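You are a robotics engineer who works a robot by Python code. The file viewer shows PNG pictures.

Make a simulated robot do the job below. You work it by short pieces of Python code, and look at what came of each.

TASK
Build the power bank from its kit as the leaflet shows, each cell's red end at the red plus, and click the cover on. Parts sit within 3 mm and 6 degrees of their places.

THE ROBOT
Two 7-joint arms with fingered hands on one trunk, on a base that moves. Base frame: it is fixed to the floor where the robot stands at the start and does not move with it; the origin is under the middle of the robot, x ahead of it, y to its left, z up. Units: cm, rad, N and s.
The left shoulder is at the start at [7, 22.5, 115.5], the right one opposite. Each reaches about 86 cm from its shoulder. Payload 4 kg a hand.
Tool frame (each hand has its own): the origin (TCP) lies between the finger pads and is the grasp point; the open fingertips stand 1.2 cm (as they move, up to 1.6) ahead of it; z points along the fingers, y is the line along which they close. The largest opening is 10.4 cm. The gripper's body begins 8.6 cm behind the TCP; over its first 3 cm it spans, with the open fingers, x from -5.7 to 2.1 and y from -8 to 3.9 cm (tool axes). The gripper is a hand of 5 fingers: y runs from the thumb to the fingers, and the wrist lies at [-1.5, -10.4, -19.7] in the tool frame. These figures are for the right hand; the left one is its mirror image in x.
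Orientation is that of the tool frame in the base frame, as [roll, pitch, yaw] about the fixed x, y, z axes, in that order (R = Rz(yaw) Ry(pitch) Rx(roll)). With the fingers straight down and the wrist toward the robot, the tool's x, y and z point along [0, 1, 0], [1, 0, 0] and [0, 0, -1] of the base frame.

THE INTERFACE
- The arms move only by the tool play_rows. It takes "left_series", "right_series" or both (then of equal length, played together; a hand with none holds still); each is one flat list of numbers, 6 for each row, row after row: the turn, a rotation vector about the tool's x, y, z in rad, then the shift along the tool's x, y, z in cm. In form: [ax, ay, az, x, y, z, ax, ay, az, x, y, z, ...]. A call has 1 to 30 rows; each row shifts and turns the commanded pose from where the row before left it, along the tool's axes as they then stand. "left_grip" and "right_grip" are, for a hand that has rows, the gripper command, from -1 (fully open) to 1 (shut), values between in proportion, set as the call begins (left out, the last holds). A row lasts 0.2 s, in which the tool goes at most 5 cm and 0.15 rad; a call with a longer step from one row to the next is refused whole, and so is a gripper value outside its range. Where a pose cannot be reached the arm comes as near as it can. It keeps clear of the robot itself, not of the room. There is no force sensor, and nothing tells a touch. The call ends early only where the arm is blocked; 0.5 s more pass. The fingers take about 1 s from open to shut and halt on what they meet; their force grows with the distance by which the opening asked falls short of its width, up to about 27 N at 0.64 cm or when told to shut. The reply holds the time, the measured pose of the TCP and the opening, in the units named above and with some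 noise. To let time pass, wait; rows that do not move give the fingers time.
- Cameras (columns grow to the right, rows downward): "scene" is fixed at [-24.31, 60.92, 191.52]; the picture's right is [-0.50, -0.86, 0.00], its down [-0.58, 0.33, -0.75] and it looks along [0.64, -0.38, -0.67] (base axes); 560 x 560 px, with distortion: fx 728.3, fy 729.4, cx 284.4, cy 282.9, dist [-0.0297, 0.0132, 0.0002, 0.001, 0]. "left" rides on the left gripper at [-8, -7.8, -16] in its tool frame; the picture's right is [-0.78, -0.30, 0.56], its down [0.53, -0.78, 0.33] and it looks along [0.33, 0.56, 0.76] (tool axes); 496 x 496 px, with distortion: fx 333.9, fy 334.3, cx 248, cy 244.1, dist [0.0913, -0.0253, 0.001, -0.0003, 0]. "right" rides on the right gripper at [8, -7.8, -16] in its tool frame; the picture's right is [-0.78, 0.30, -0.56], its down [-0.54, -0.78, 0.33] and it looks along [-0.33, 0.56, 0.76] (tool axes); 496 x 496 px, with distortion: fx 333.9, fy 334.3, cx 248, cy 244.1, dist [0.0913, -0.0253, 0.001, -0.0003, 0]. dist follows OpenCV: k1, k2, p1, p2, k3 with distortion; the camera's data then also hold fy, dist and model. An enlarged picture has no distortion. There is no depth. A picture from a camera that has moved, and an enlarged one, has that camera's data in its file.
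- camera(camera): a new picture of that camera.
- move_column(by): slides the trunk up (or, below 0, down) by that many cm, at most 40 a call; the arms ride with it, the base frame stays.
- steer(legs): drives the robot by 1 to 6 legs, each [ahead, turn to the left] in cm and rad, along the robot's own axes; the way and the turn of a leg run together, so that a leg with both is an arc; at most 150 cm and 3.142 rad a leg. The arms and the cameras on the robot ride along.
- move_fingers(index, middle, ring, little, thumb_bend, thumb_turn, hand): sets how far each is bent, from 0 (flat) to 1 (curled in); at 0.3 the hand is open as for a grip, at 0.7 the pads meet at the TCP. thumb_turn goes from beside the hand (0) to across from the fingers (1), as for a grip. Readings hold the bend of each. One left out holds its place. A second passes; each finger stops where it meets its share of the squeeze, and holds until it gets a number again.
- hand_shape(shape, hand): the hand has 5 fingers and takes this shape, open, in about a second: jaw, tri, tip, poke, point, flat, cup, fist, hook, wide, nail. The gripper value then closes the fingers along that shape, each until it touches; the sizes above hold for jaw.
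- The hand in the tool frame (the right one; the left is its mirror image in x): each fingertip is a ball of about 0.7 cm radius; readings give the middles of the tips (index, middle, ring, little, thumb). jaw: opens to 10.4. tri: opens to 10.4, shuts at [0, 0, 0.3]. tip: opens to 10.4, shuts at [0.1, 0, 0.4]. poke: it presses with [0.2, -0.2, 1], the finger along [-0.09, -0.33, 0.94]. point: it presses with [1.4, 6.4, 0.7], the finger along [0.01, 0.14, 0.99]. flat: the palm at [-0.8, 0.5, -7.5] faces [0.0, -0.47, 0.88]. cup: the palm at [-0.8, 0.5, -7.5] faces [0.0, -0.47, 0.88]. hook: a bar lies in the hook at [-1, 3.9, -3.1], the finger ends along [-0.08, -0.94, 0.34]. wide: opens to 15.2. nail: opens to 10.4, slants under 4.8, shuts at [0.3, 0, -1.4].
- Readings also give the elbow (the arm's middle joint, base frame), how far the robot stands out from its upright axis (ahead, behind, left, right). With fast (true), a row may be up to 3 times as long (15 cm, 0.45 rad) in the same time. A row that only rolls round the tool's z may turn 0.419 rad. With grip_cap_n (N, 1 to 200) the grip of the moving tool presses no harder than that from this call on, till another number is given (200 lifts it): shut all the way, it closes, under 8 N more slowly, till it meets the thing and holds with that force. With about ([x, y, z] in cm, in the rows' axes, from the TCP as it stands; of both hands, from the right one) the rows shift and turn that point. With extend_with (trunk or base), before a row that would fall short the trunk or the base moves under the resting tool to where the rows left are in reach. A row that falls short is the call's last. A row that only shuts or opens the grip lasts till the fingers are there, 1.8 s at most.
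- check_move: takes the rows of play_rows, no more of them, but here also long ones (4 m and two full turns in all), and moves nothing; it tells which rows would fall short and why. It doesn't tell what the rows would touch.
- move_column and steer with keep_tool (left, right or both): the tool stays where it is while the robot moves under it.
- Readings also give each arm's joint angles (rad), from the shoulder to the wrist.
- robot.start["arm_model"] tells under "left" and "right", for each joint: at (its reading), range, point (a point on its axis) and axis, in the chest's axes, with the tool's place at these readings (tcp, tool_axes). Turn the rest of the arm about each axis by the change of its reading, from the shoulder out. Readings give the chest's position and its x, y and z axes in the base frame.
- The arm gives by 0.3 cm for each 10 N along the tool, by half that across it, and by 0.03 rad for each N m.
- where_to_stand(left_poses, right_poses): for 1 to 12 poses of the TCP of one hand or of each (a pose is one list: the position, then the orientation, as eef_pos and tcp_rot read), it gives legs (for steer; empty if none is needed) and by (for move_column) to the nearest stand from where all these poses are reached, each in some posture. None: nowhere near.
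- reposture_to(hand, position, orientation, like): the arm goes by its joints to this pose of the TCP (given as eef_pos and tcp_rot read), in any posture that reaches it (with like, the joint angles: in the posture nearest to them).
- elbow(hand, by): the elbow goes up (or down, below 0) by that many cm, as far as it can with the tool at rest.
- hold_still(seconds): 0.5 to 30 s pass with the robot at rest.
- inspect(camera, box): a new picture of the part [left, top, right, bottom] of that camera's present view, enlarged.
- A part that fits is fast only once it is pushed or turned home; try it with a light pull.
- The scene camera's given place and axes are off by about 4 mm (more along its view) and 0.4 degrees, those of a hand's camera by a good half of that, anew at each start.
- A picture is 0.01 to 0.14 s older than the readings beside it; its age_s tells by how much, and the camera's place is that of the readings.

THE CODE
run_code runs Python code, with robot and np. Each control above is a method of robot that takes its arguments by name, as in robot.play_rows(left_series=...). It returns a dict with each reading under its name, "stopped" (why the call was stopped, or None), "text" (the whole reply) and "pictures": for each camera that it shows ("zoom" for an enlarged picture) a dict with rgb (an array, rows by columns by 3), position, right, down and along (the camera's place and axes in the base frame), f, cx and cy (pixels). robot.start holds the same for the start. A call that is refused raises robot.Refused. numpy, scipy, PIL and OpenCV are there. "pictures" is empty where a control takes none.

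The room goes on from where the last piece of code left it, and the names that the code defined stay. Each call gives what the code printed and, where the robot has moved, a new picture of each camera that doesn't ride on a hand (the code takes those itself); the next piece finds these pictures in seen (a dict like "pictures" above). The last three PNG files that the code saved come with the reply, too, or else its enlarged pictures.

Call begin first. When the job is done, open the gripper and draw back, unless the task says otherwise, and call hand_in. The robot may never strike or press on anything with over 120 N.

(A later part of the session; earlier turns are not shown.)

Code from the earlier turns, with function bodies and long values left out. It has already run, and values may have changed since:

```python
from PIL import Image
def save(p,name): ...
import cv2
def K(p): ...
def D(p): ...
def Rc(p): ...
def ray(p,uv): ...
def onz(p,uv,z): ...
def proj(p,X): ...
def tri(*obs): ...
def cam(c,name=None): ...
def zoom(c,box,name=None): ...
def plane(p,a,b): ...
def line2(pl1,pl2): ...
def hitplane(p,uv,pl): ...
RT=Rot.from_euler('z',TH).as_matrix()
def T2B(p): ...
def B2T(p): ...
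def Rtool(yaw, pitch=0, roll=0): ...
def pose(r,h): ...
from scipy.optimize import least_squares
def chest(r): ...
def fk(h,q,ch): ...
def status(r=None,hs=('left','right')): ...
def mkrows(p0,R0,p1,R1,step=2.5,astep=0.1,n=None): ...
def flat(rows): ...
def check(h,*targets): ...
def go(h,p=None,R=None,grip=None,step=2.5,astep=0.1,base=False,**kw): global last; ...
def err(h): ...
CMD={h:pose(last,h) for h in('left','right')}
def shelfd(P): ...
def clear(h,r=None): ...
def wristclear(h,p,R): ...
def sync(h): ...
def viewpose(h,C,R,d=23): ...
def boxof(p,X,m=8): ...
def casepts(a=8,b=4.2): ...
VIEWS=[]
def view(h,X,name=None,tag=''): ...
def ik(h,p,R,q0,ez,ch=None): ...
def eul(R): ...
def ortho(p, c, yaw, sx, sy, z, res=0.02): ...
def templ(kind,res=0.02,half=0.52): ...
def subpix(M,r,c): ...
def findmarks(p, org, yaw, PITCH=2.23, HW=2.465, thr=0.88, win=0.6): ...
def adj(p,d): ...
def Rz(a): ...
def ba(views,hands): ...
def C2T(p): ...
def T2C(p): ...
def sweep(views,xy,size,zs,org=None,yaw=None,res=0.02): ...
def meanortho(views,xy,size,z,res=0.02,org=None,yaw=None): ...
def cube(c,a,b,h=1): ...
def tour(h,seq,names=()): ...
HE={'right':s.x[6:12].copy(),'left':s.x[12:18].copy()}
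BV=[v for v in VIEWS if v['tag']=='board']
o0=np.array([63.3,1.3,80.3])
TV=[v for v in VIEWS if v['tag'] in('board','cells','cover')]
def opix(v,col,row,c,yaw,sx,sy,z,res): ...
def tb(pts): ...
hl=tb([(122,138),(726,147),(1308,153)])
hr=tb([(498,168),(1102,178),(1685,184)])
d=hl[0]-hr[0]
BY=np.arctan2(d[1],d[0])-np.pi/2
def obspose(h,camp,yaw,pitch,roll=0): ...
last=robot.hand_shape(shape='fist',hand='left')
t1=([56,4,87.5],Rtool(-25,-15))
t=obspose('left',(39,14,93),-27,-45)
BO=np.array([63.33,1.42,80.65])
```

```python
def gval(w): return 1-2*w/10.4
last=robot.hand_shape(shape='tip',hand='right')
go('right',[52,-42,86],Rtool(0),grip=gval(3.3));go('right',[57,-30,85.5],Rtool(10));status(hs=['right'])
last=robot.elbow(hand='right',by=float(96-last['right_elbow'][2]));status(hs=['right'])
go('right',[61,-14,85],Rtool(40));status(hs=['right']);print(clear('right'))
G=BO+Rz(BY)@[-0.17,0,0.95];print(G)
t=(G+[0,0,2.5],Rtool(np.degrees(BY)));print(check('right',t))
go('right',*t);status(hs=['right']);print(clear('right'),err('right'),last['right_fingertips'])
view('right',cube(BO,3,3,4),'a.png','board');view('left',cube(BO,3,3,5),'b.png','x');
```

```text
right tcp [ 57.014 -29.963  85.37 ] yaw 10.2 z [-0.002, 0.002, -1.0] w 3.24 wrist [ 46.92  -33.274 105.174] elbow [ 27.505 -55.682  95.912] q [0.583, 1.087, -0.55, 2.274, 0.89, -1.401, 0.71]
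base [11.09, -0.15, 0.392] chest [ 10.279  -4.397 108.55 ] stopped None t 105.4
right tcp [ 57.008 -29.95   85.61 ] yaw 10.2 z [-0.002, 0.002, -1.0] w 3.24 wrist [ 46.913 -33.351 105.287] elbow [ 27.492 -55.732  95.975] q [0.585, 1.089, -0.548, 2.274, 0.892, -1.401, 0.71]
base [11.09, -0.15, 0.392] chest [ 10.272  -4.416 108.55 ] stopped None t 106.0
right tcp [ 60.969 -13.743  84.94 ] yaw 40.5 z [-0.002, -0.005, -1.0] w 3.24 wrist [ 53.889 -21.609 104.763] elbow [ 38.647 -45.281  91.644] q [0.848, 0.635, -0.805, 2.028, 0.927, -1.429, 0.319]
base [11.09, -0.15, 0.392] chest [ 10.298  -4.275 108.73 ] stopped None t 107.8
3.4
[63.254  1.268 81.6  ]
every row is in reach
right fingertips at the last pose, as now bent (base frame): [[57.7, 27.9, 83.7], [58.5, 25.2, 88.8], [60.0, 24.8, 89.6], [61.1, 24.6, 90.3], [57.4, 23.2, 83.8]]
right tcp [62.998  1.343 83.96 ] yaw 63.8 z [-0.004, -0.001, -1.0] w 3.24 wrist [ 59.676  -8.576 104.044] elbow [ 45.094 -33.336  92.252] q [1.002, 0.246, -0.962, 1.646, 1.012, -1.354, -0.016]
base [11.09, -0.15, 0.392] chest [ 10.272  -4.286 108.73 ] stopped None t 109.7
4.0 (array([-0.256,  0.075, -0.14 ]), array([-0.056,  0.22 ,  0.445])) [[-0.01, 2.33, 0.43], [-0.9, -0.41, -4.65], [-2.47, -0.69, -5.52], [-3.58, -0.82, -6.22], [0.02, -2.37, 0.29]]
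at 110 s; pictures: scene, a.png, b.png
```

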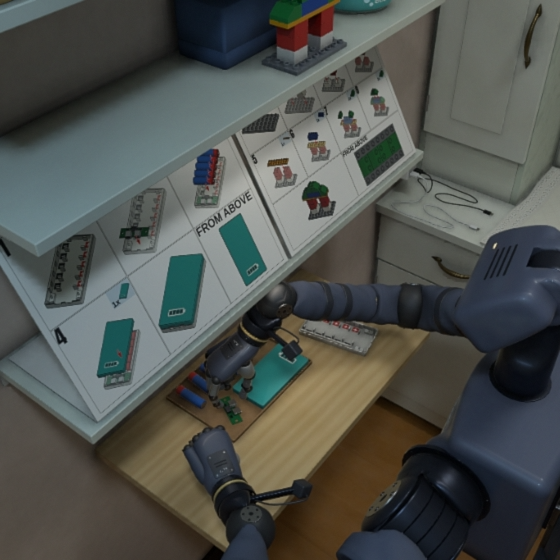

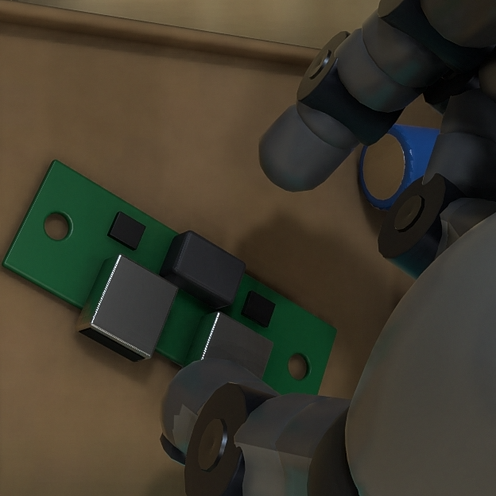

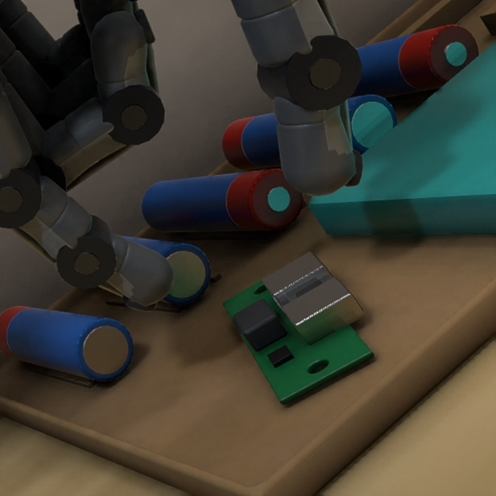

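```python
def q_of(v): return adj(v['z'],HE[v['h']])
def draw(q,segs=(),balls=(),pts=(),sc=2,img=None):
    im=cv2.resize(np.ascontiguousarray(q['rgb']),None,fx=sc,fy=sc,interpolation=cv2.INTER_CUBIC) if img is None else img
    def P(X): return np.round(((proj(q,[T2B(x) for x in X])+0.5)*sc-0.5)*16).astype(np.int32)
    for sgm in segs: cv2.polylines(im,[P(sgm)],False,(255,255,0),1,cv2.LINE_AA,4)
    for c,r in balls:
        d=np.array(c)-B2T(q['position']);d/=np.linalg.norm(d);a=np.cross(d,[0,0,1.]);a/=np.linalg.norm(a);b=np.cross(d,a)
        cv2.polylines(im,[P([c+r*(np.cos(t)*a+np.sin(t)*b) for t in np.linspace(0,2*np.pi,40)])],False,(255,0,255),1,cv2.LINE_AA,4)
    for x in pts: cv2.circle(im,tuple(int(k) for k in P([x])[0]),40,(0,255,255),1,cv2.LINE_AA,4)
    return im
def circ(c,r,a=(1,0,0),b=(0,1,0),n=32): return [np.array(c,float)+r*(np.cos(t)*np.array(a)+np.sin(t)*np.array(b)) for t in np.linspace(0,2*np.pi,n+1)]
def rect(x0,x1,y0,y1,z): return [np.array(p,float) for p in((x0,y0,z),(x1,y0,z),(x1,y1,z),(x0,y1,z),(x0,y0,z))]
BOARD=[rect(-1.075,1.075,-3.38,3.38,0),circ((0,2.79,0),0.26),circ((0,-2.79,0),0.26),rect(-1.49,-0.12,0.45,1.73,0.66),rect(-1.49,-0.12,-1.73,-0.45,0.66),rect(0.1,1.0,-0.72,0.72,0.64)]
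def place(model,o,R): return [[o+R@p for p in sgm] for sgm in model]
def tips(r,h):
    p,R=pose(r,h);return [B2T(p+R@np.array(r[h+'_fingertips'][i])) for i in(0,4)]
vr,vl=VIEWS[-2:]
qr,ql=q_of(vr),q_of(vl)
tp=tips(last,'right');print(tp)
Image.fromarray(np.hstack([draw(q,place(BOARD,BO,Rz(BY)),[(t,0.72) for t in tp]) for q in(qr,ql)])).save('a.png')
```

```text
[array([64.035,  3.428, 83.524]), array([61.932, -0.775, 83.676])]
at 110 s; pictures: a.png
```

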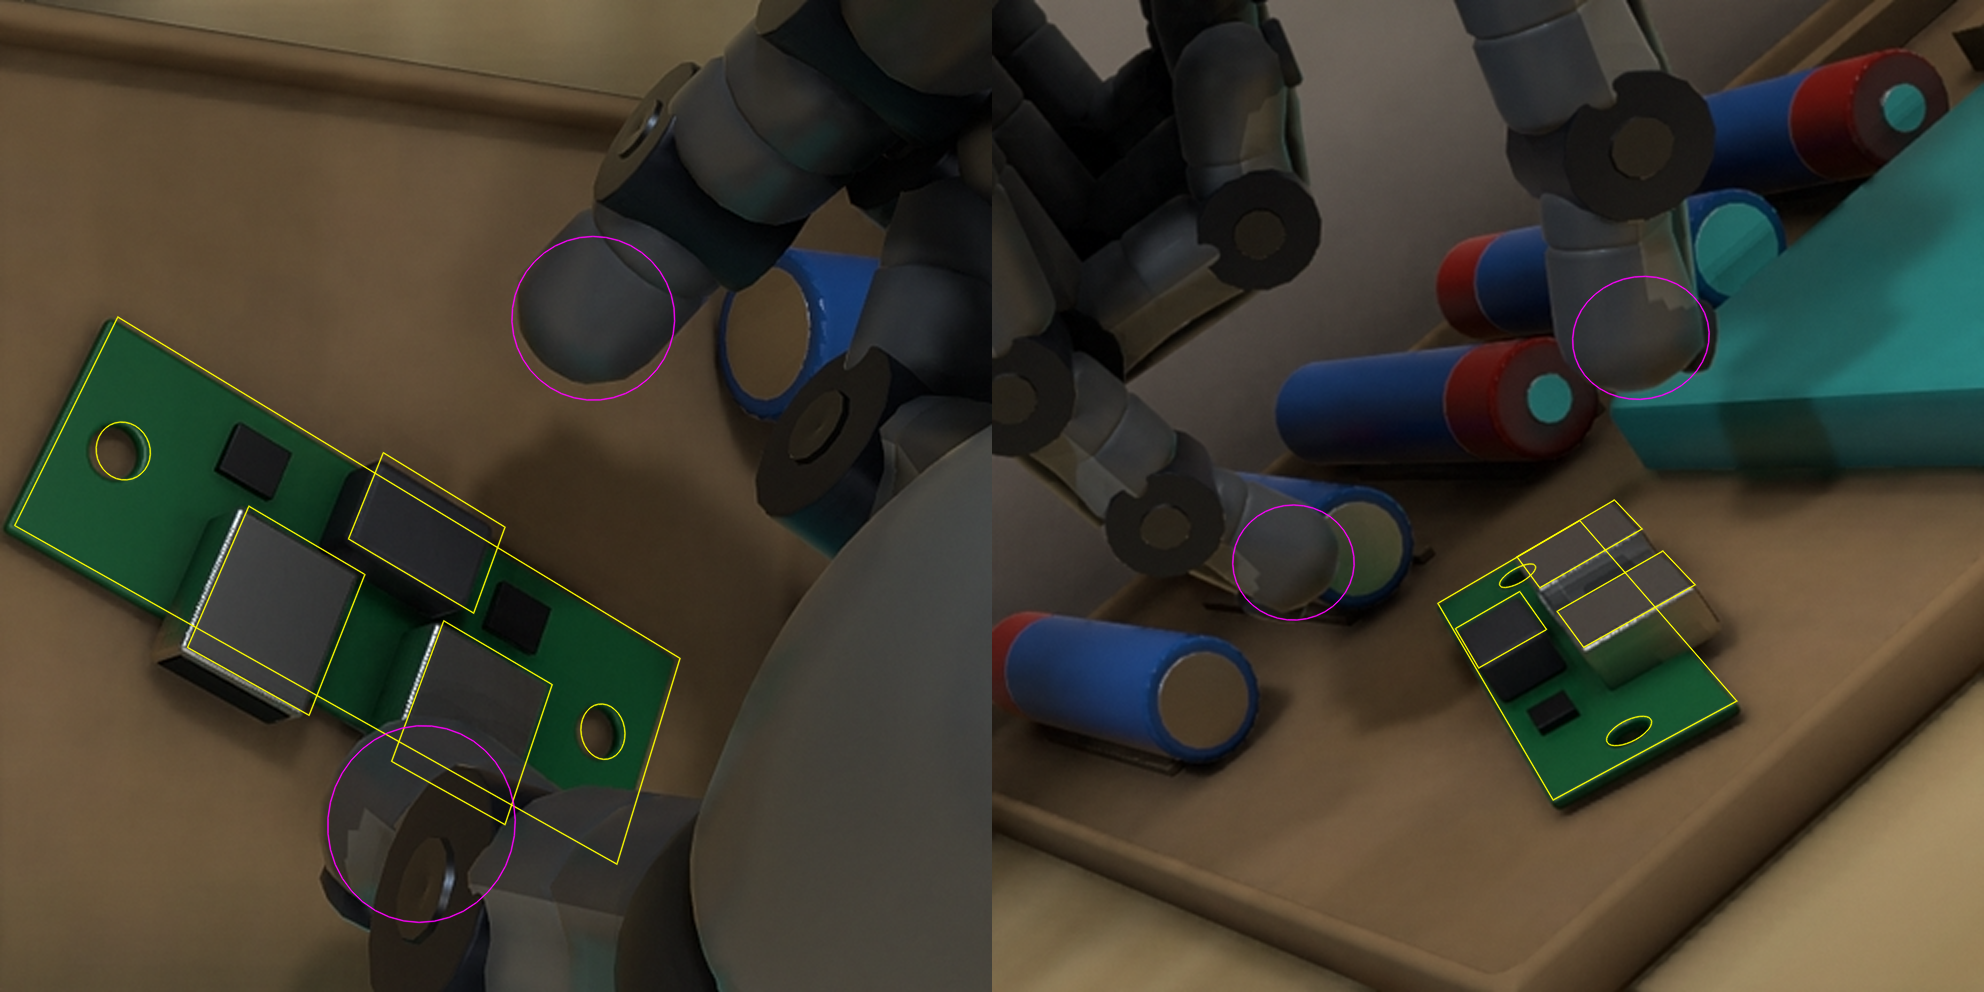

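```python
def fitcam(q,X,uv,sp=0.1,sr=0.003,spx=0.7):
    X=np.array([T2B(x) for x in X]);uv=np.array(uv,float)
    s=least_squares(lambda e:np.r_[(proj(adj(q,e),X)-uv).ravel()/spx,e[:3]/sp,e[3:]/sr],np.zeros(6),x_scale='jac')
    return adj(q,s.x),s.x,np.abs(s.fun[:-6]*spx).max()
def Bp(*p): return BO+Rz(BY)@np.array(p,float)
qr2,e,m=fitcam(qr,[Bp(1.075,3.38,0),Bp(-1.075,3.38,0),Bp(1.075,-3.38,0),Bp(0,2.79,0),Bp(0,-2.79,0)],[(55,160),(4,263),(336,329),(58,226),(299,367)]);print(e,m)
ql2,e,m=fitcam(ql,[Bp(1.075,3.38,0),Bp(-1.075,3.38,0),Bp(1.075,-3.38,0),Bp(0,2.79,0)],[(282,401),(373,352),(224,301),(318,366)]);print(e,m)
for a,b in (((296,154),(146,278)),((211,411),(319,161))):
    X,e=tri((qr2,a),(ql2,b));print(Rz(BY).T@(B2T(X)-BO),e)
print([Rz(BY).T@(t-BO) for t in tp])
```

```text
[ 0.038 -0.007 -0.013  0.001  0.001  0.001] 0.8373711767222858
[-0.004 -0.068 -0.014 -0.002 -0.001 -0.   ] 1.1030536958983248
[2.151 0.331 3.041] [0.008 0.008]
[-2.603  0.329  3.291] [0.027 0.027]
[array([2.111, 0.271, 2.874]), array([-2.589,  0.264,  3.026])]
at 110 s; pictures: none, as the robot has not moved
```

```python
def rel(h,d,R=None,**kw):
    return go(h,B2T(CMD[h][0])+np.array(d,float),R,**kw)
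rel('right',Rz(BY)@[0,-0.33,-0.8],step=0.8);rel('right',[0,0,-1.2],step=0.6)
status(hs=['right']);print(err('right'),last['right_fingertips'])
view('right',cube(BO,3,3,2),None,'x');view('left',cube(BO,3,3,3),None,'x');
vr,vl=VIEWS[-2:];qr,ql=q_of(vr),q_of(vl);tp=tips(last,'right');print([Rz(BY).T@(t-BO) for t in tp])
Image.fromarray(np.hstack([draw(q,place(BOARD,BO,Rz(BY)),[(Bp(2.15,0,1.04),0.66),(Bp(-2.6,0,1.29),0.78)]) for q in(qr,ql)])).save('a.png')
```

```text
right tcp [63.335  1.267 82.05 ] yaw 63.7 z [0.001, 0.002, -1.0] w 3.24 wrist [ 59.99   -8.803 101.915] elbow [ 44.493 -33.558  91.342] q [0.969, 0.253, -0.974, 1.625, 0.991, -1.309, -0.042]
base [11.09, -0.15, 0.392] chest [ 10.277  -4.299 108.73 ] stopped None t 111.4
(array([-0.214,  0.147, -0.05 ]), array([ 0.133, -0.066,  0.33 ])) [[-0.01, 2.33, 0.43], [-0.9, -0.41, -4.65], [-2.47, -0.69, -5.52], [-3.58, -0.82, -6.22], [0.02, -2.37, 0.29]]
[array([ 2.196, -0.07 ,  0.976]), array([-2.504, -0.067,  1.104])]
at 111 s; pictures: scene, a.png
```

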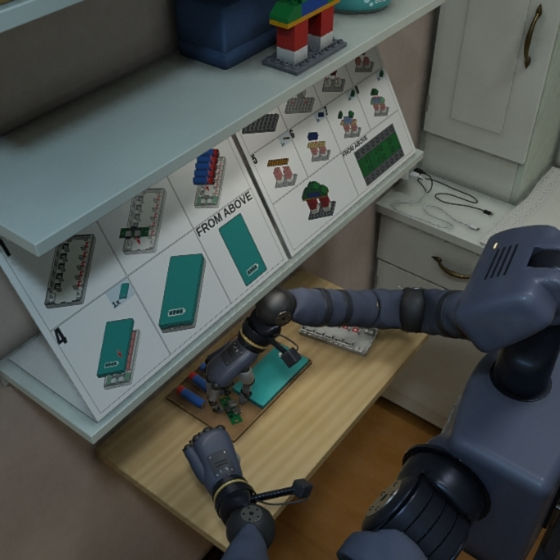

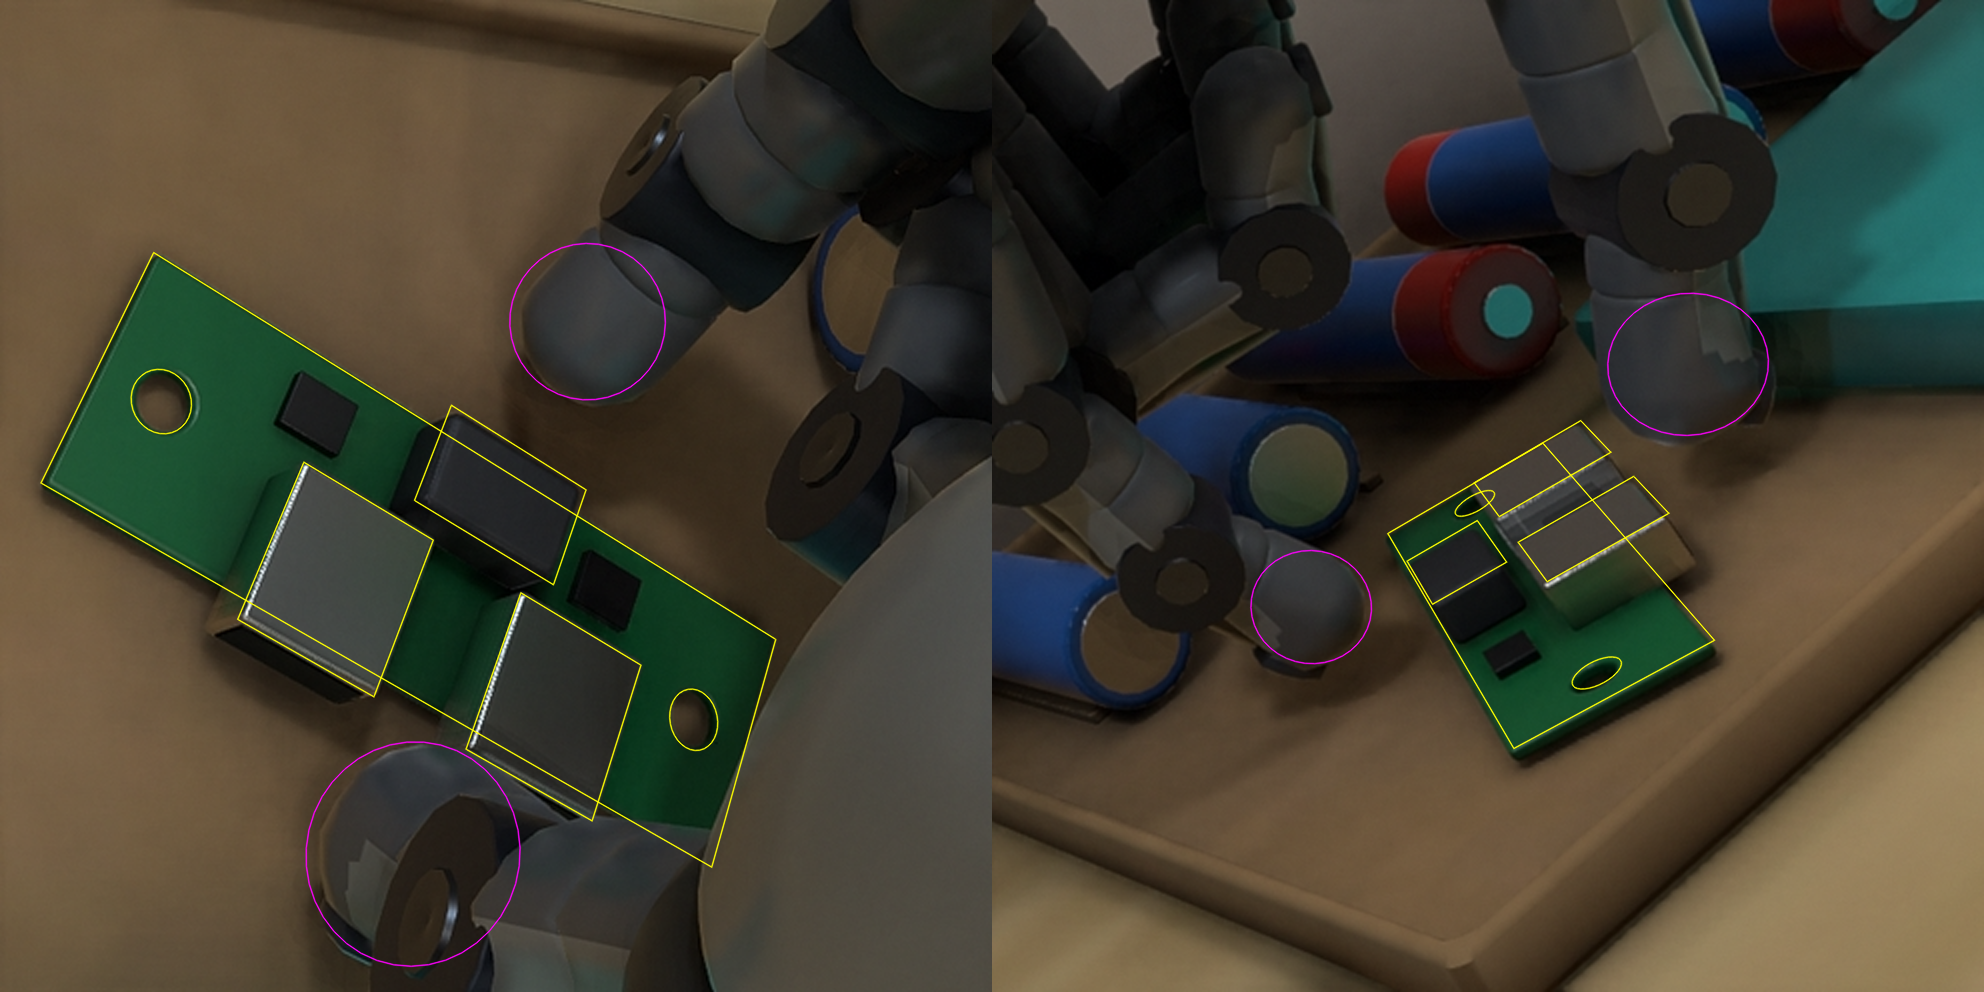

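```python
rel('right',[0,0,-0.47],Rtool(np.degrees(BY),-1.5),step=0.3)
print(err('right'),last['right_fingertips'])
last=robot.play_rows(right_series=[0]*6,right_grip=1,grip_cap_n=7);print(last['right_width'],last['right_fingertips'],last['clock'])
last=robot.play_rows(right_series=[0]*18);print(last['right_width'],last['right_fingertips'],err('right'))
view('right',cube(BO,3,3,2),None,'x');view('left',cube(BO,3,3,3),None,'x');
vr,vl=VIEWS[-2:];qr,ql=q_of(vr),q_of(vl)
Image.fromarray(np.hstack([draw(q,place(BOARD,BO,Rz(BY))) for q in(qr,ql)])).save('a.png')
```

```text
(array([-0.226,  0.195, -0.04 ]), array([0.098, 0.143, 0.33 ])) [[-0.01, 2.33, 0.43], [-0.9, -0.41, -4.65], [-2.47, -0.69, -5.52], [-3.58, -0.82, -6.22], [0.02, -2.37, 0.29]]
2.08 [[0.02, 1.44, 0.39], [-0.87, -0.37, -4.87], [-2.53, -0.73, -5.71], [-3.65, -0.79, -6.4], [-0.03, -2.02, 0.27]] 113.2
1.99 [[0.11, 1.42, 0.41], [-0.78, -0.32, -5.57], [-2.57, -0.77, -6.4], [-3.63, -0.68, -6.93], [-0.03, -2.02, 0.27]] (array([-0.252,  0.185, -0.03 ]), array([0.021, 0.118, 0.444]))
at 114 s; pictures: scene, a.png
```

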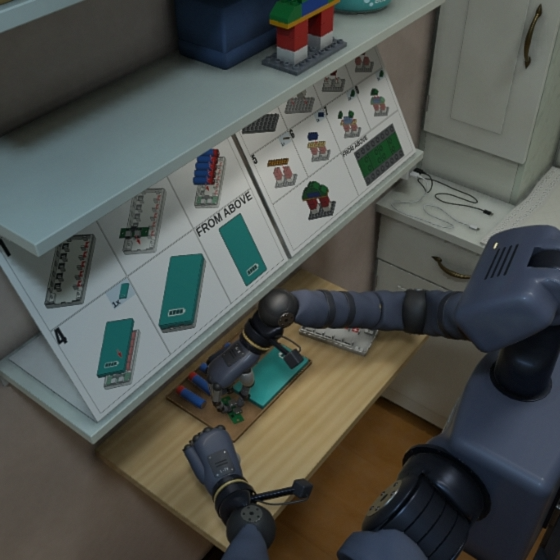

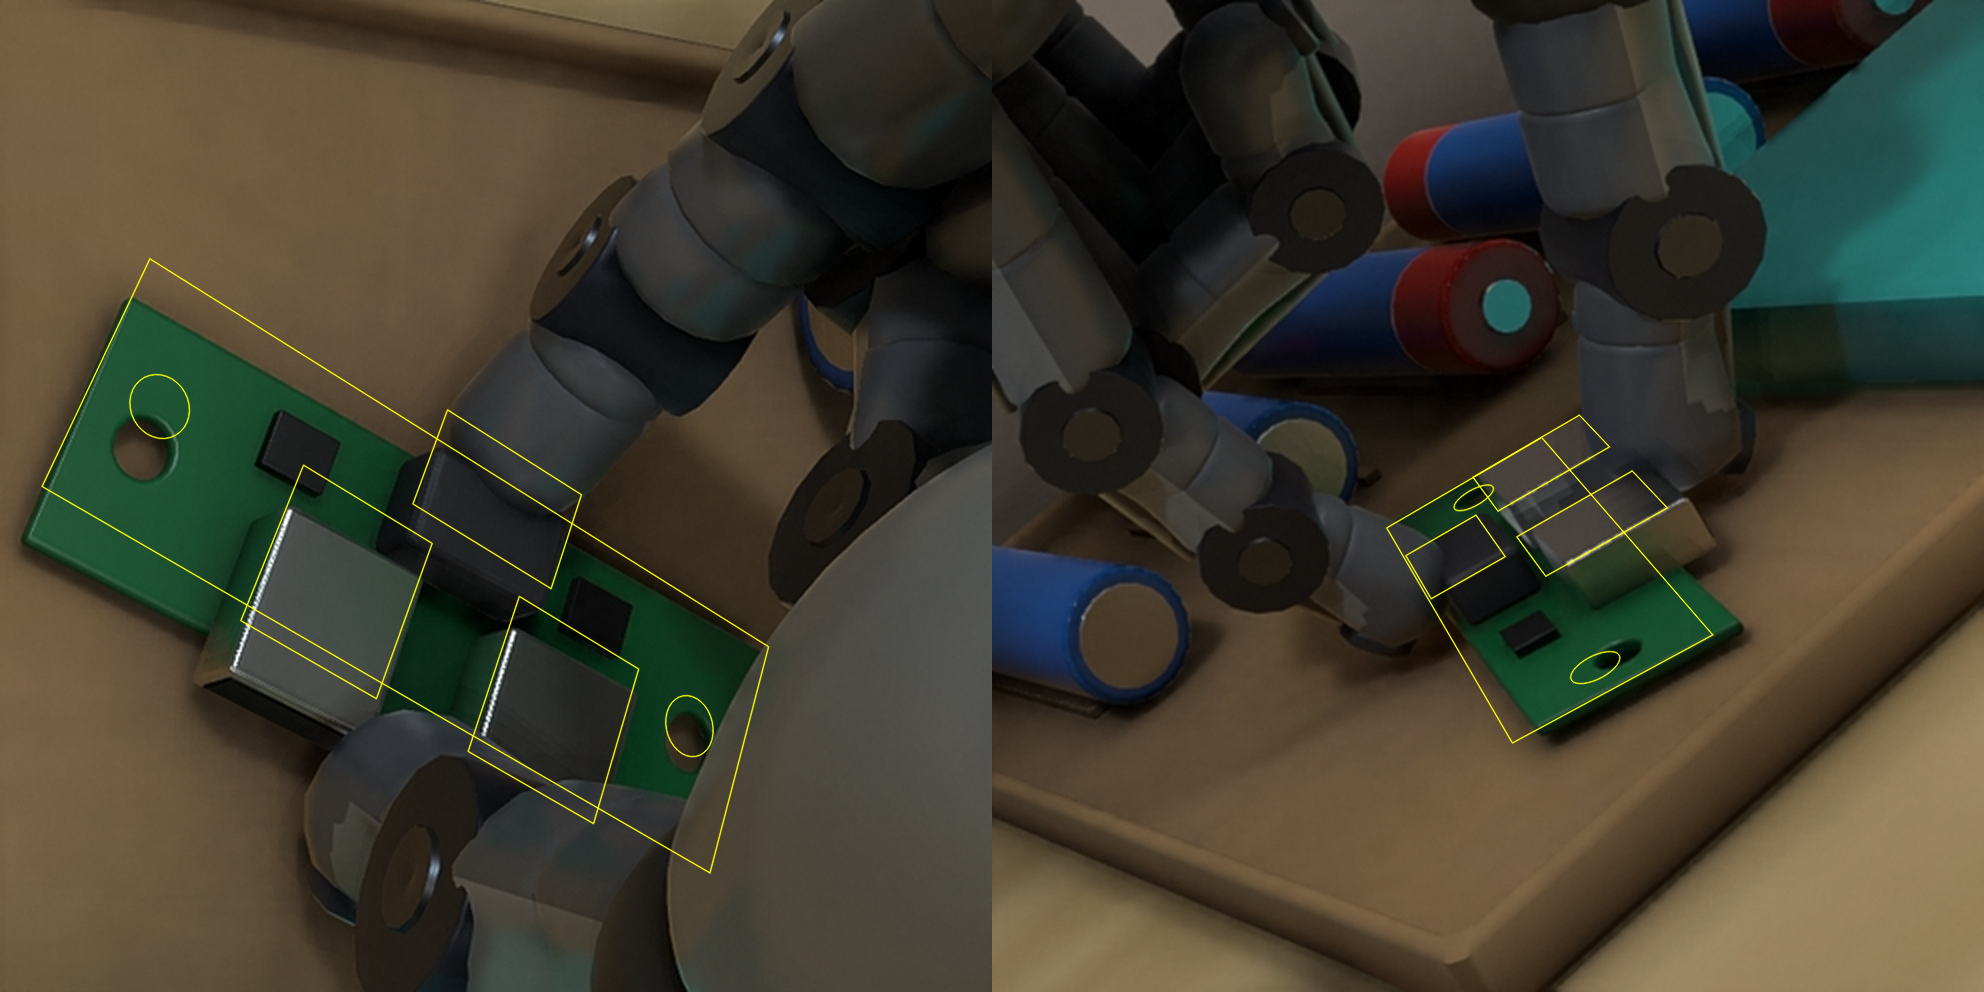

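```python
rel('right',[0,0,2.5],step=0.6);print(last['right_width'],last['right_fingertips'],err('right'))
BH=BO+[0,0,2.5]
view('right',cube(BH+[0,0,-0.5],3,3,2),None,'x');view('left',cube(BH+[0,0,-0.5],3,3,2),None,'x');
vr,vl=VIEWS[-2:];qr,ql=q_of(vr),q_of(vl)
Image.fromarray(np.hstack([draw(q,place(BOARD,BH+Rz(BY)@[-0.3,0,0],Rz(BY+0.035))) for q in(qr,ql)])).save('a.png')
```

```text
1.93 [[0.11, 1.42, 0.41], [-0.78, -0.21, -5.86], [-2.52, -0.51, -6.48], [-3.72, -0.6, -7.03], [-0.03, -1.89, 0.26]] (array([-0.201,  0.022,  0.14 ]), array([0.149, 0.118, 0.559]))
at 115 s; pictures: scene, a.png
```

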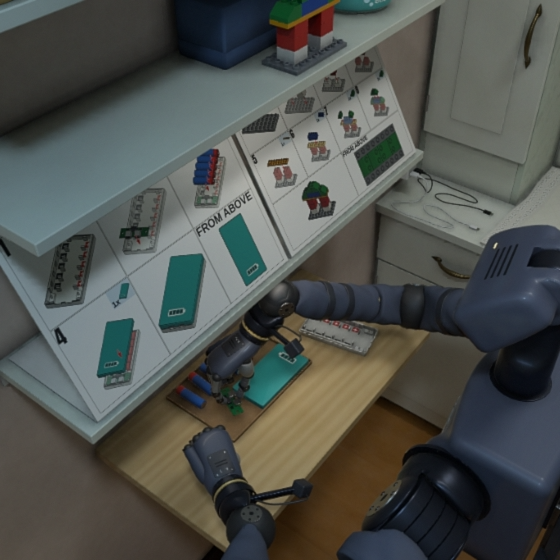

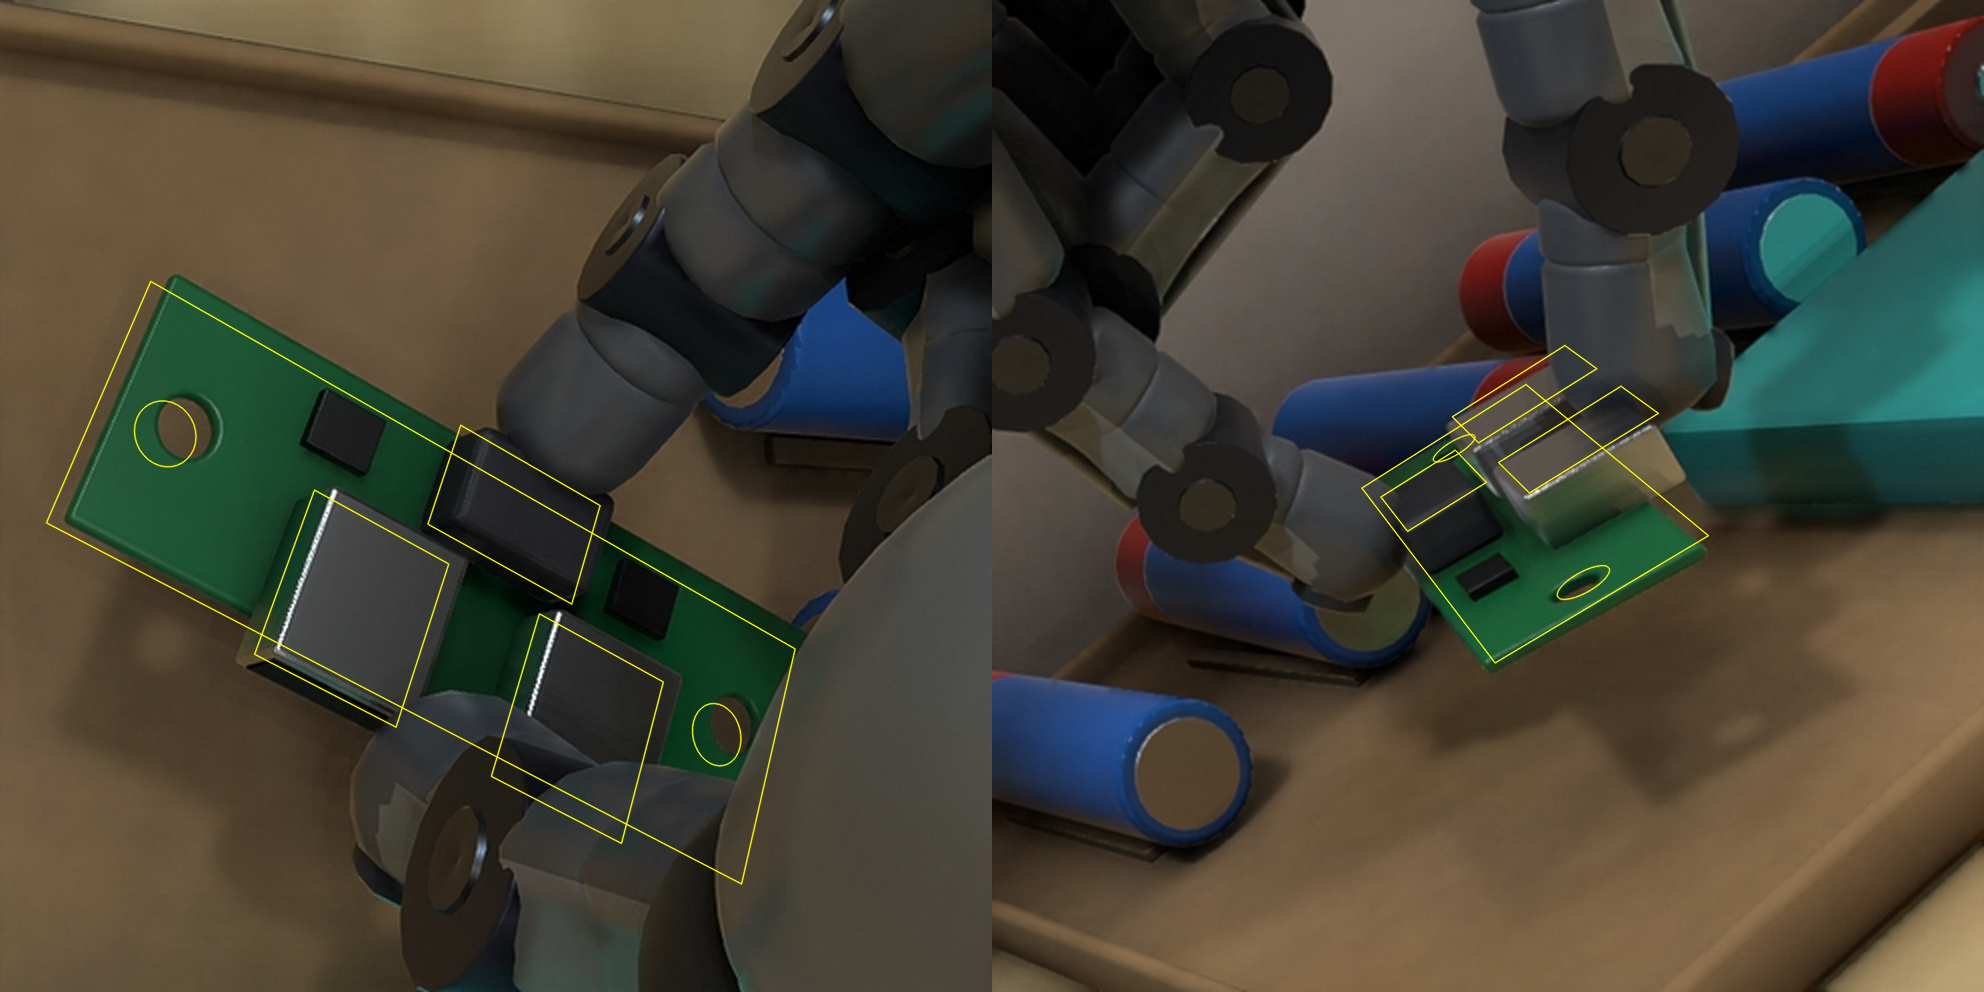

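```python
rel('right',[0,0,0.6],step=0.6)
t1=([59,-14,84.7],Rtool(38,-1.5));t2=(C2T([-7.25,0,4.0]),Rtool(9.3,-1.5));print(t2[0],check('right',t1,t2))
go('right',*t1,step=1.8,astep=0.07);go('right',*t2,step=1.8,astep=0.07);status(hs=['right']);print(clear('right'),err('right'))
t=obspose('left',(47,-4,92),-75,-45);print(t[0],check('left',t))
go('left',*t);status(hs=['left']);print(clear('left'))
view('right',casepts(),'a.png','x');view('left',casepts(),'b.png','x');
```

```text
[ 53.056 -29.536  84.293] every row is in reach
right fingertips at the last pose, as now bent (base frame): [[61.4, -5.9, 83.9], [60.4, -7.6, 90.2], [61.0, -9.2, 90.8], [61.6, -10.3, 91.3], [58.6, -7.7, 83.9]]
right tcp [ 53.104 -29.411  84.35 ] yaw 9.8 z [0.023, 0.006, -1.0] w 0.0 wrist [ 42.437 -32.642 103.813] elbow [ 24.253 -56.985  97.37 ] q [0.428, 1.185, -0.51, 2.421, 0.81, -1.332, 0.829]
base [11.09, -0.15, 0.392] chest [ 10.295  -4.231 108.76 ] stopped None t 120.5
11.6 (array([0.047, 0.125, 0.057]), array([0.088, 0.165, 0.499]))
[ 59.083 -18.185  86.202] every row is in reach
left fingertips at the last pose, as now bent (base frame): [[58.4, 9.2, 89.8], [59.6, 10.2, 89.7], [60.4, 11.5, 89.8], [61.2, 12.6, 90.2], [60.0, 4.8, 88.7]]
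left tcp [ 59.228 -18.087  86.06 ] yaw -75.2 z [0.185, -0.68, -0.709] w 9.6 wrist [54.956  2.927 92.485] elbow [45.235 31.98  97.615] q [1.201, 0.492, -1.611, 1.765, -0.04, 0.0, 1.244]
base [11.09, -0.15, 0.392] chest [ 10.174  -4.234 108.54 ] stopped None t 123.7
12.7
at 125 s; pictures: scene, a.png, b.png
```

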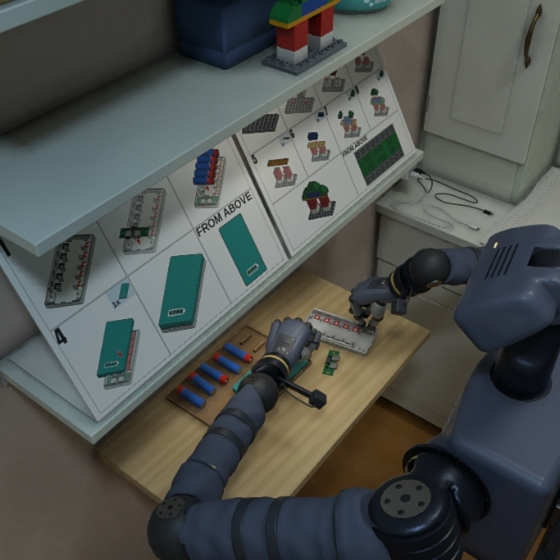

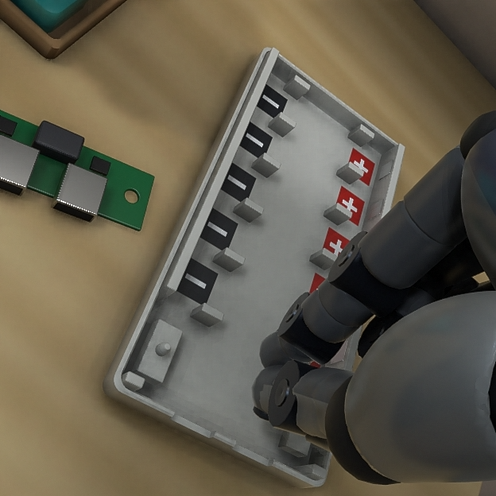

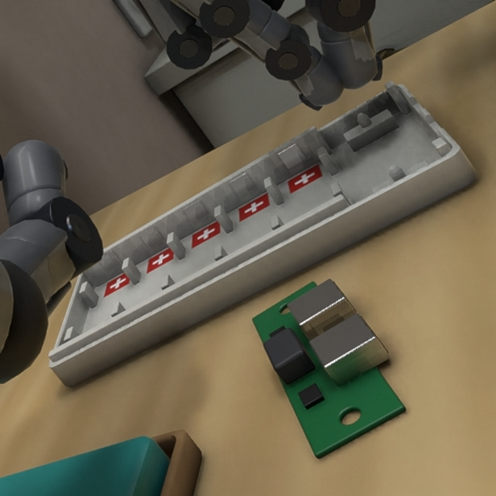

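```python
go('right',[53,-27,85.5],Rtool(15,0),grip=gval(4))
last=robot.hand_shape(shape='nail',hand='right')
ims=[]
for w in (3.4,2.2,1.0):
    last=robot.play_rows(right_series=[0]*6,right_grip=gval(w));print(last['right_width'],last['right_fingertips'])
    c=np.array([53,-27,86.5]);z=view('left',cube(c+[0,0,-1],2.0,1,2),None,'x');ims.append(draw(q_of(VIEWS[-1]),balls=[(t,r) for t,r in zip(tips(last,'right'),(0.66,0.78))]))
Image.fromarray(np.hstack(ims[:2])).save('a.png');Image.fromarray(ims[2]).save('b.png')
view('right',cube(c+[0,0,-1],2.0,2,2),'c.png','x');
```

```text
3.38 [[0.25, 2.45, -1.43], [-0.94, -0.38, -4.74], [-2.5, -0.71, -5.52], [-3.62, -0.76, -6.17], [0.21, -2.51, -1.52]]
2.18 [[0.27, 1.69, -1.27], [-0.94, -0.38, -4.74], [-2.5, -0.71, -5.52], [-3.62, -0.76, -6.17], [0.2, -1.96, -1.41]]
1.15 [[0.29, 1.15, -1.56], [-0.83, -0.39, -4.81], [-2.58, -0.65, -5.59], [-3.62, -0.76, -6.17], [0.31, -1.37, -1.59]]
at 133 s; pictures: scene, a.png, b.png, c.png
```

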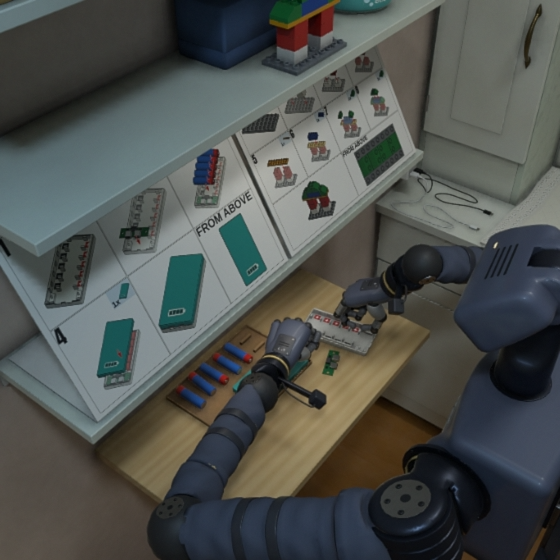

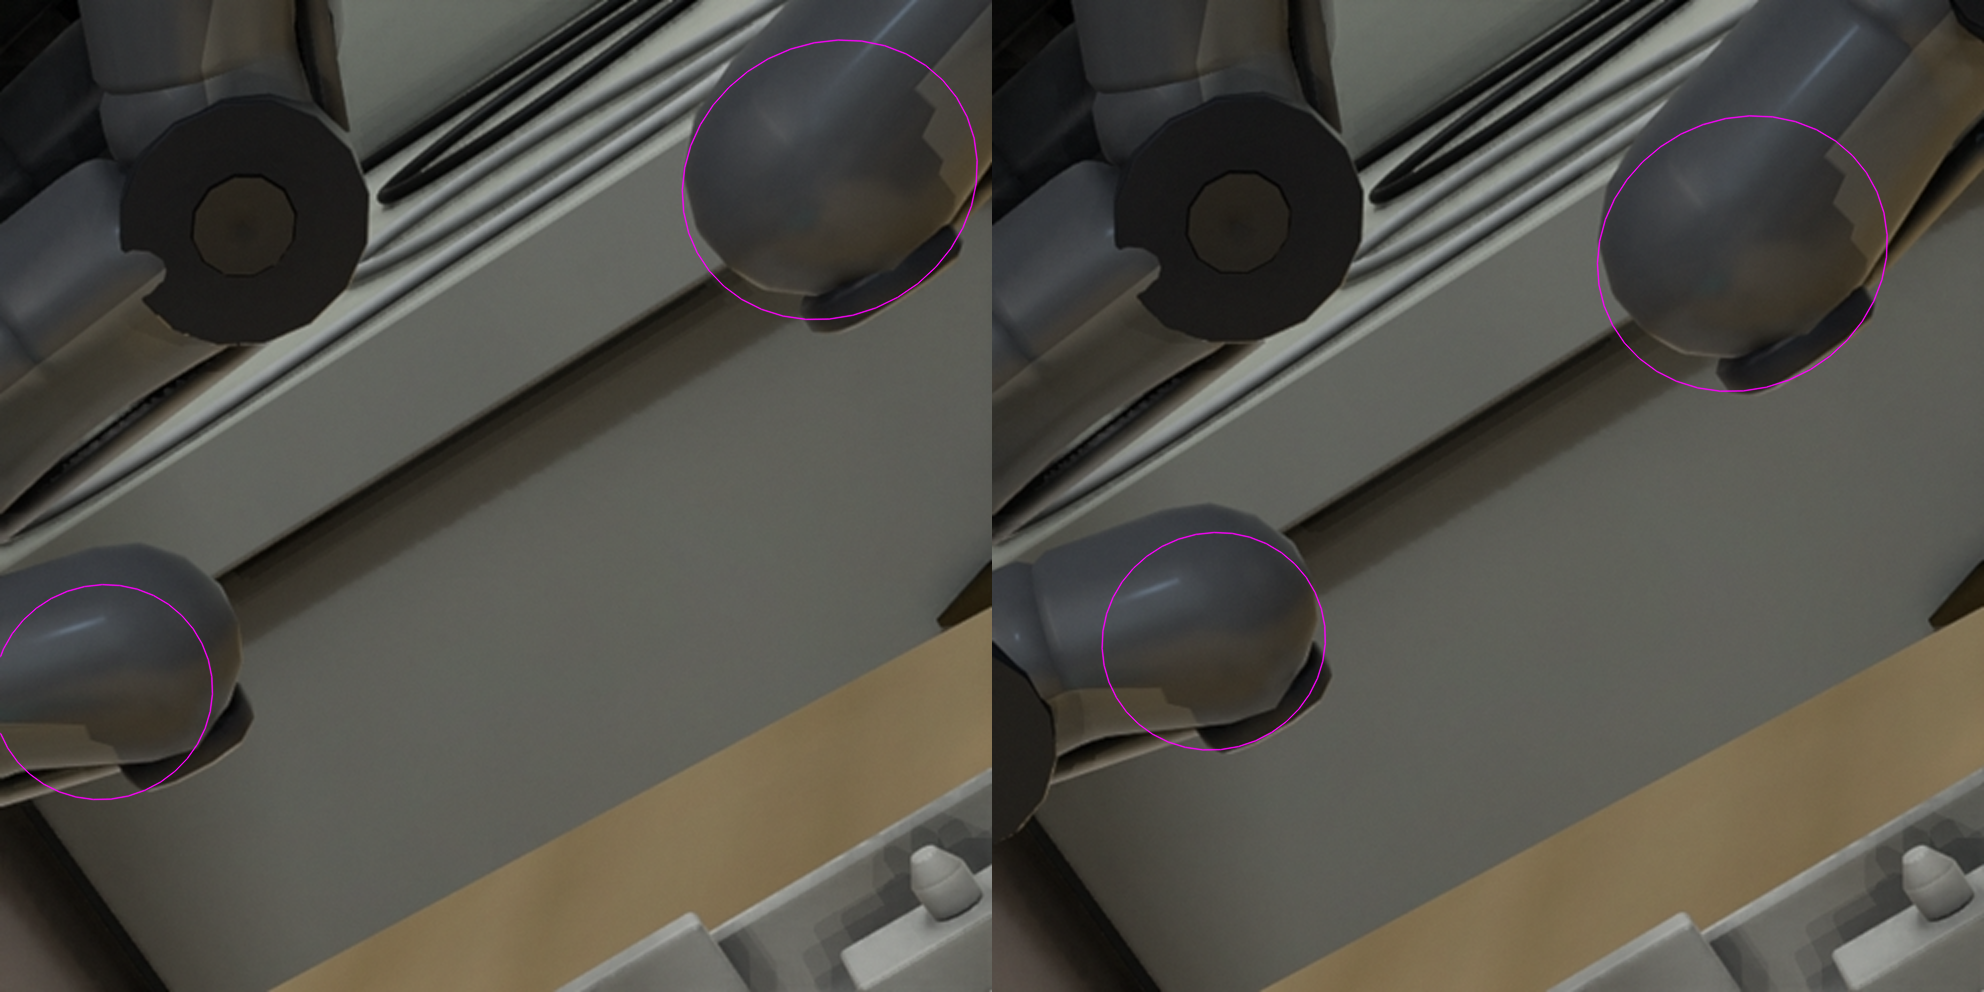

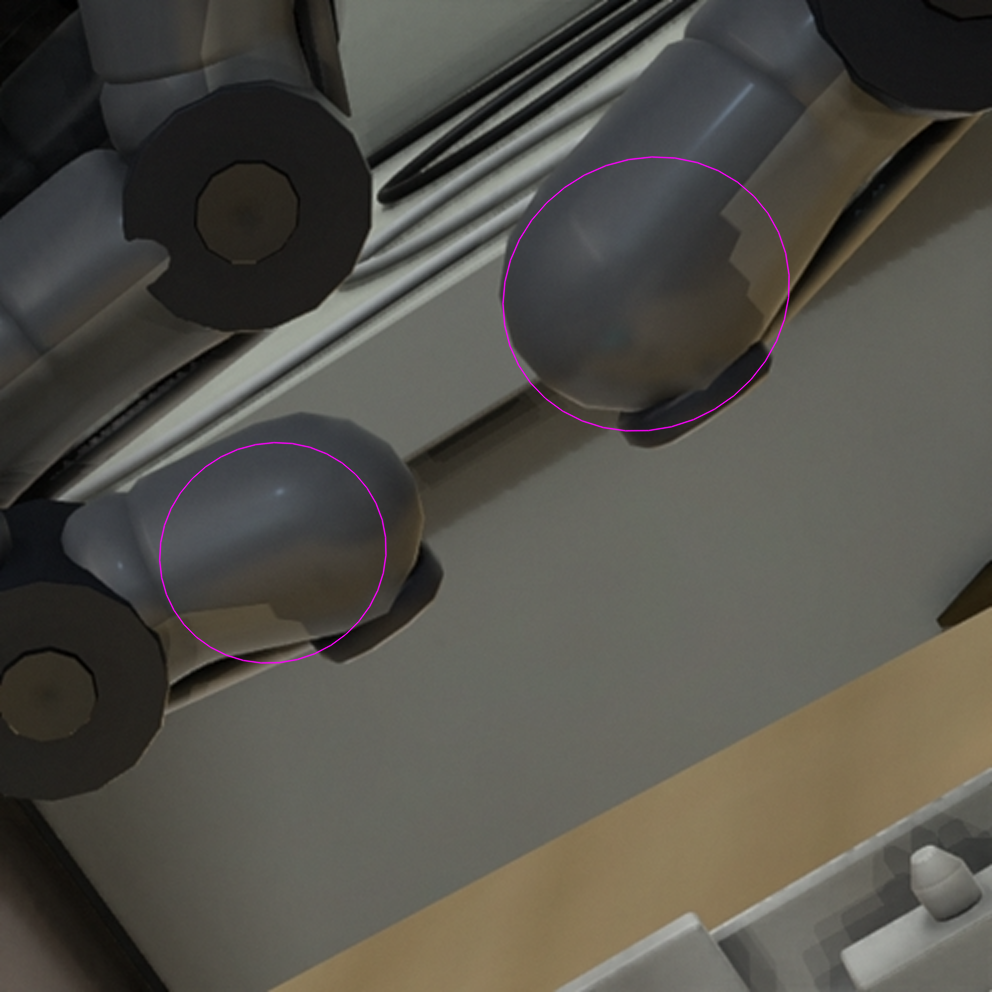

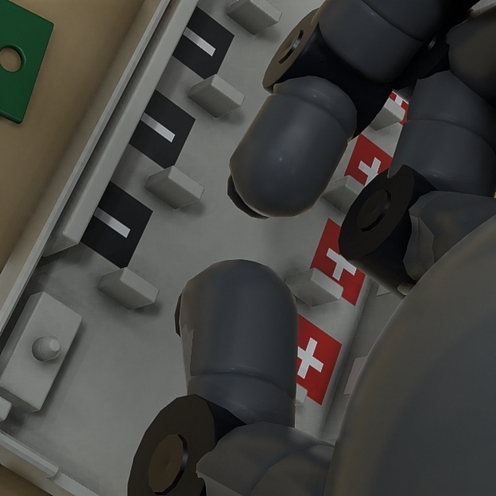

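```python
vr,vl=VIEWS[-6],VIEWS[-5]
qr,ql=q_of(vr),q_of(vl)
A=tri((qr,(132,197)),(ql,(289,308)));print(B2T(A[0]),A[1])
zt=80.28
h1=B2T(onz(ql,(350,415),zt));h2=B2T(onz(qr,(132,197),zt));print(h1,h2,np.linalg.norm(h1-h2))
BO=(h1+h2)/2;d=h1-h2;BY=np.arctan2(d[1],d[0])-np.pi/2;print(BO,np.degrees(BY),T2C(BO))
go('right',[53,-27,86],grip=gval(3.2));last=robot.hand_shape(shape='tip',hand='right');last=robot.play_rows(right_series=[0]*6,right_grip=gval(3.2))
t=obspose('left',(45,5,92),-68,-45);print(t[0],check('left',t));go('left',*t)
G=BO+Rz(BY)@[-0.15,0,0.95]
go('right',G+[0,0,2.2],Rtool(np.degrees(BY),-3));status();print(err('right'))
def two(X,model=(),balls=(),name='a.png',hs=('right','left')):
    out=[]
    for h in hs: view(h,X,None,'x');out.append(q_of(VIEWS[-1]))
    Image.fromarray(np.hstack([draw(q,model,balls) for q in out])).save(name);return out
tp=tips(last,'right');print([Rz(BY).T@(t-BO) for t in tp])
qr,ql=two(cube(BO,3,3,3),place(BOARD,BO,Rz(BY)),list(zip(tp,(0.66,0.72))))
```

```text
[ 56.209 -23.306  80.059] [0.091 0.091]
[ 53.905 -17.768  80.28 ] [ 56.178 -23.293  80.28 ] 5.974236233818145
[ 55.042 -20.53   80.28 ] 22.360702472717634 [-3.533  8.439 -0.013]
[58.722 -7.607 86.202] every row is in reach
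left fingertips at the last pose, as now bent (base frame): [[53.6, 18.4, 89.8], [54.7, 19.6, 89.7], [55.3, 20.9, 89.8], [56.0, 22.1, 90.1], [55.7, 14.3, 88.7]]
left tcp [58.899 -7.576 85.88 ] yaw -68.1 z [0.265, -0.653, -0.71] w 9.6 wrist [52.177 12.746 92.492] elbow [39.134 40.467 97.623] q [1.103, 0.801, -1.525, 1.967, -0.045, -0.003, 1.201]
right tcp [ 54.83  -20.464  83.6  ] yaw 22.6 z [0.045, 0.018, -0.999] w 3.37 wrist [ 44.64  -26.065 102.75 ] elbow [ 30.813 -51.387  91.247] q [0.602, 0.878, -0.695, 2.36, 0.728, -1.44, 0.675]
base [11.09, -0.15, 0.392] chest [ 10.202  -4.246 108.55 ] stopped None t 138.6
(array([-0.073,  0.123,  0.17 ]), array([-0.135,  0.178,  0.215]))
[array([2.158, 0.16 , 2.993]), array([-2.584,  0.052,  2.912])]
at 139 s; pictures: scene, a.png
```

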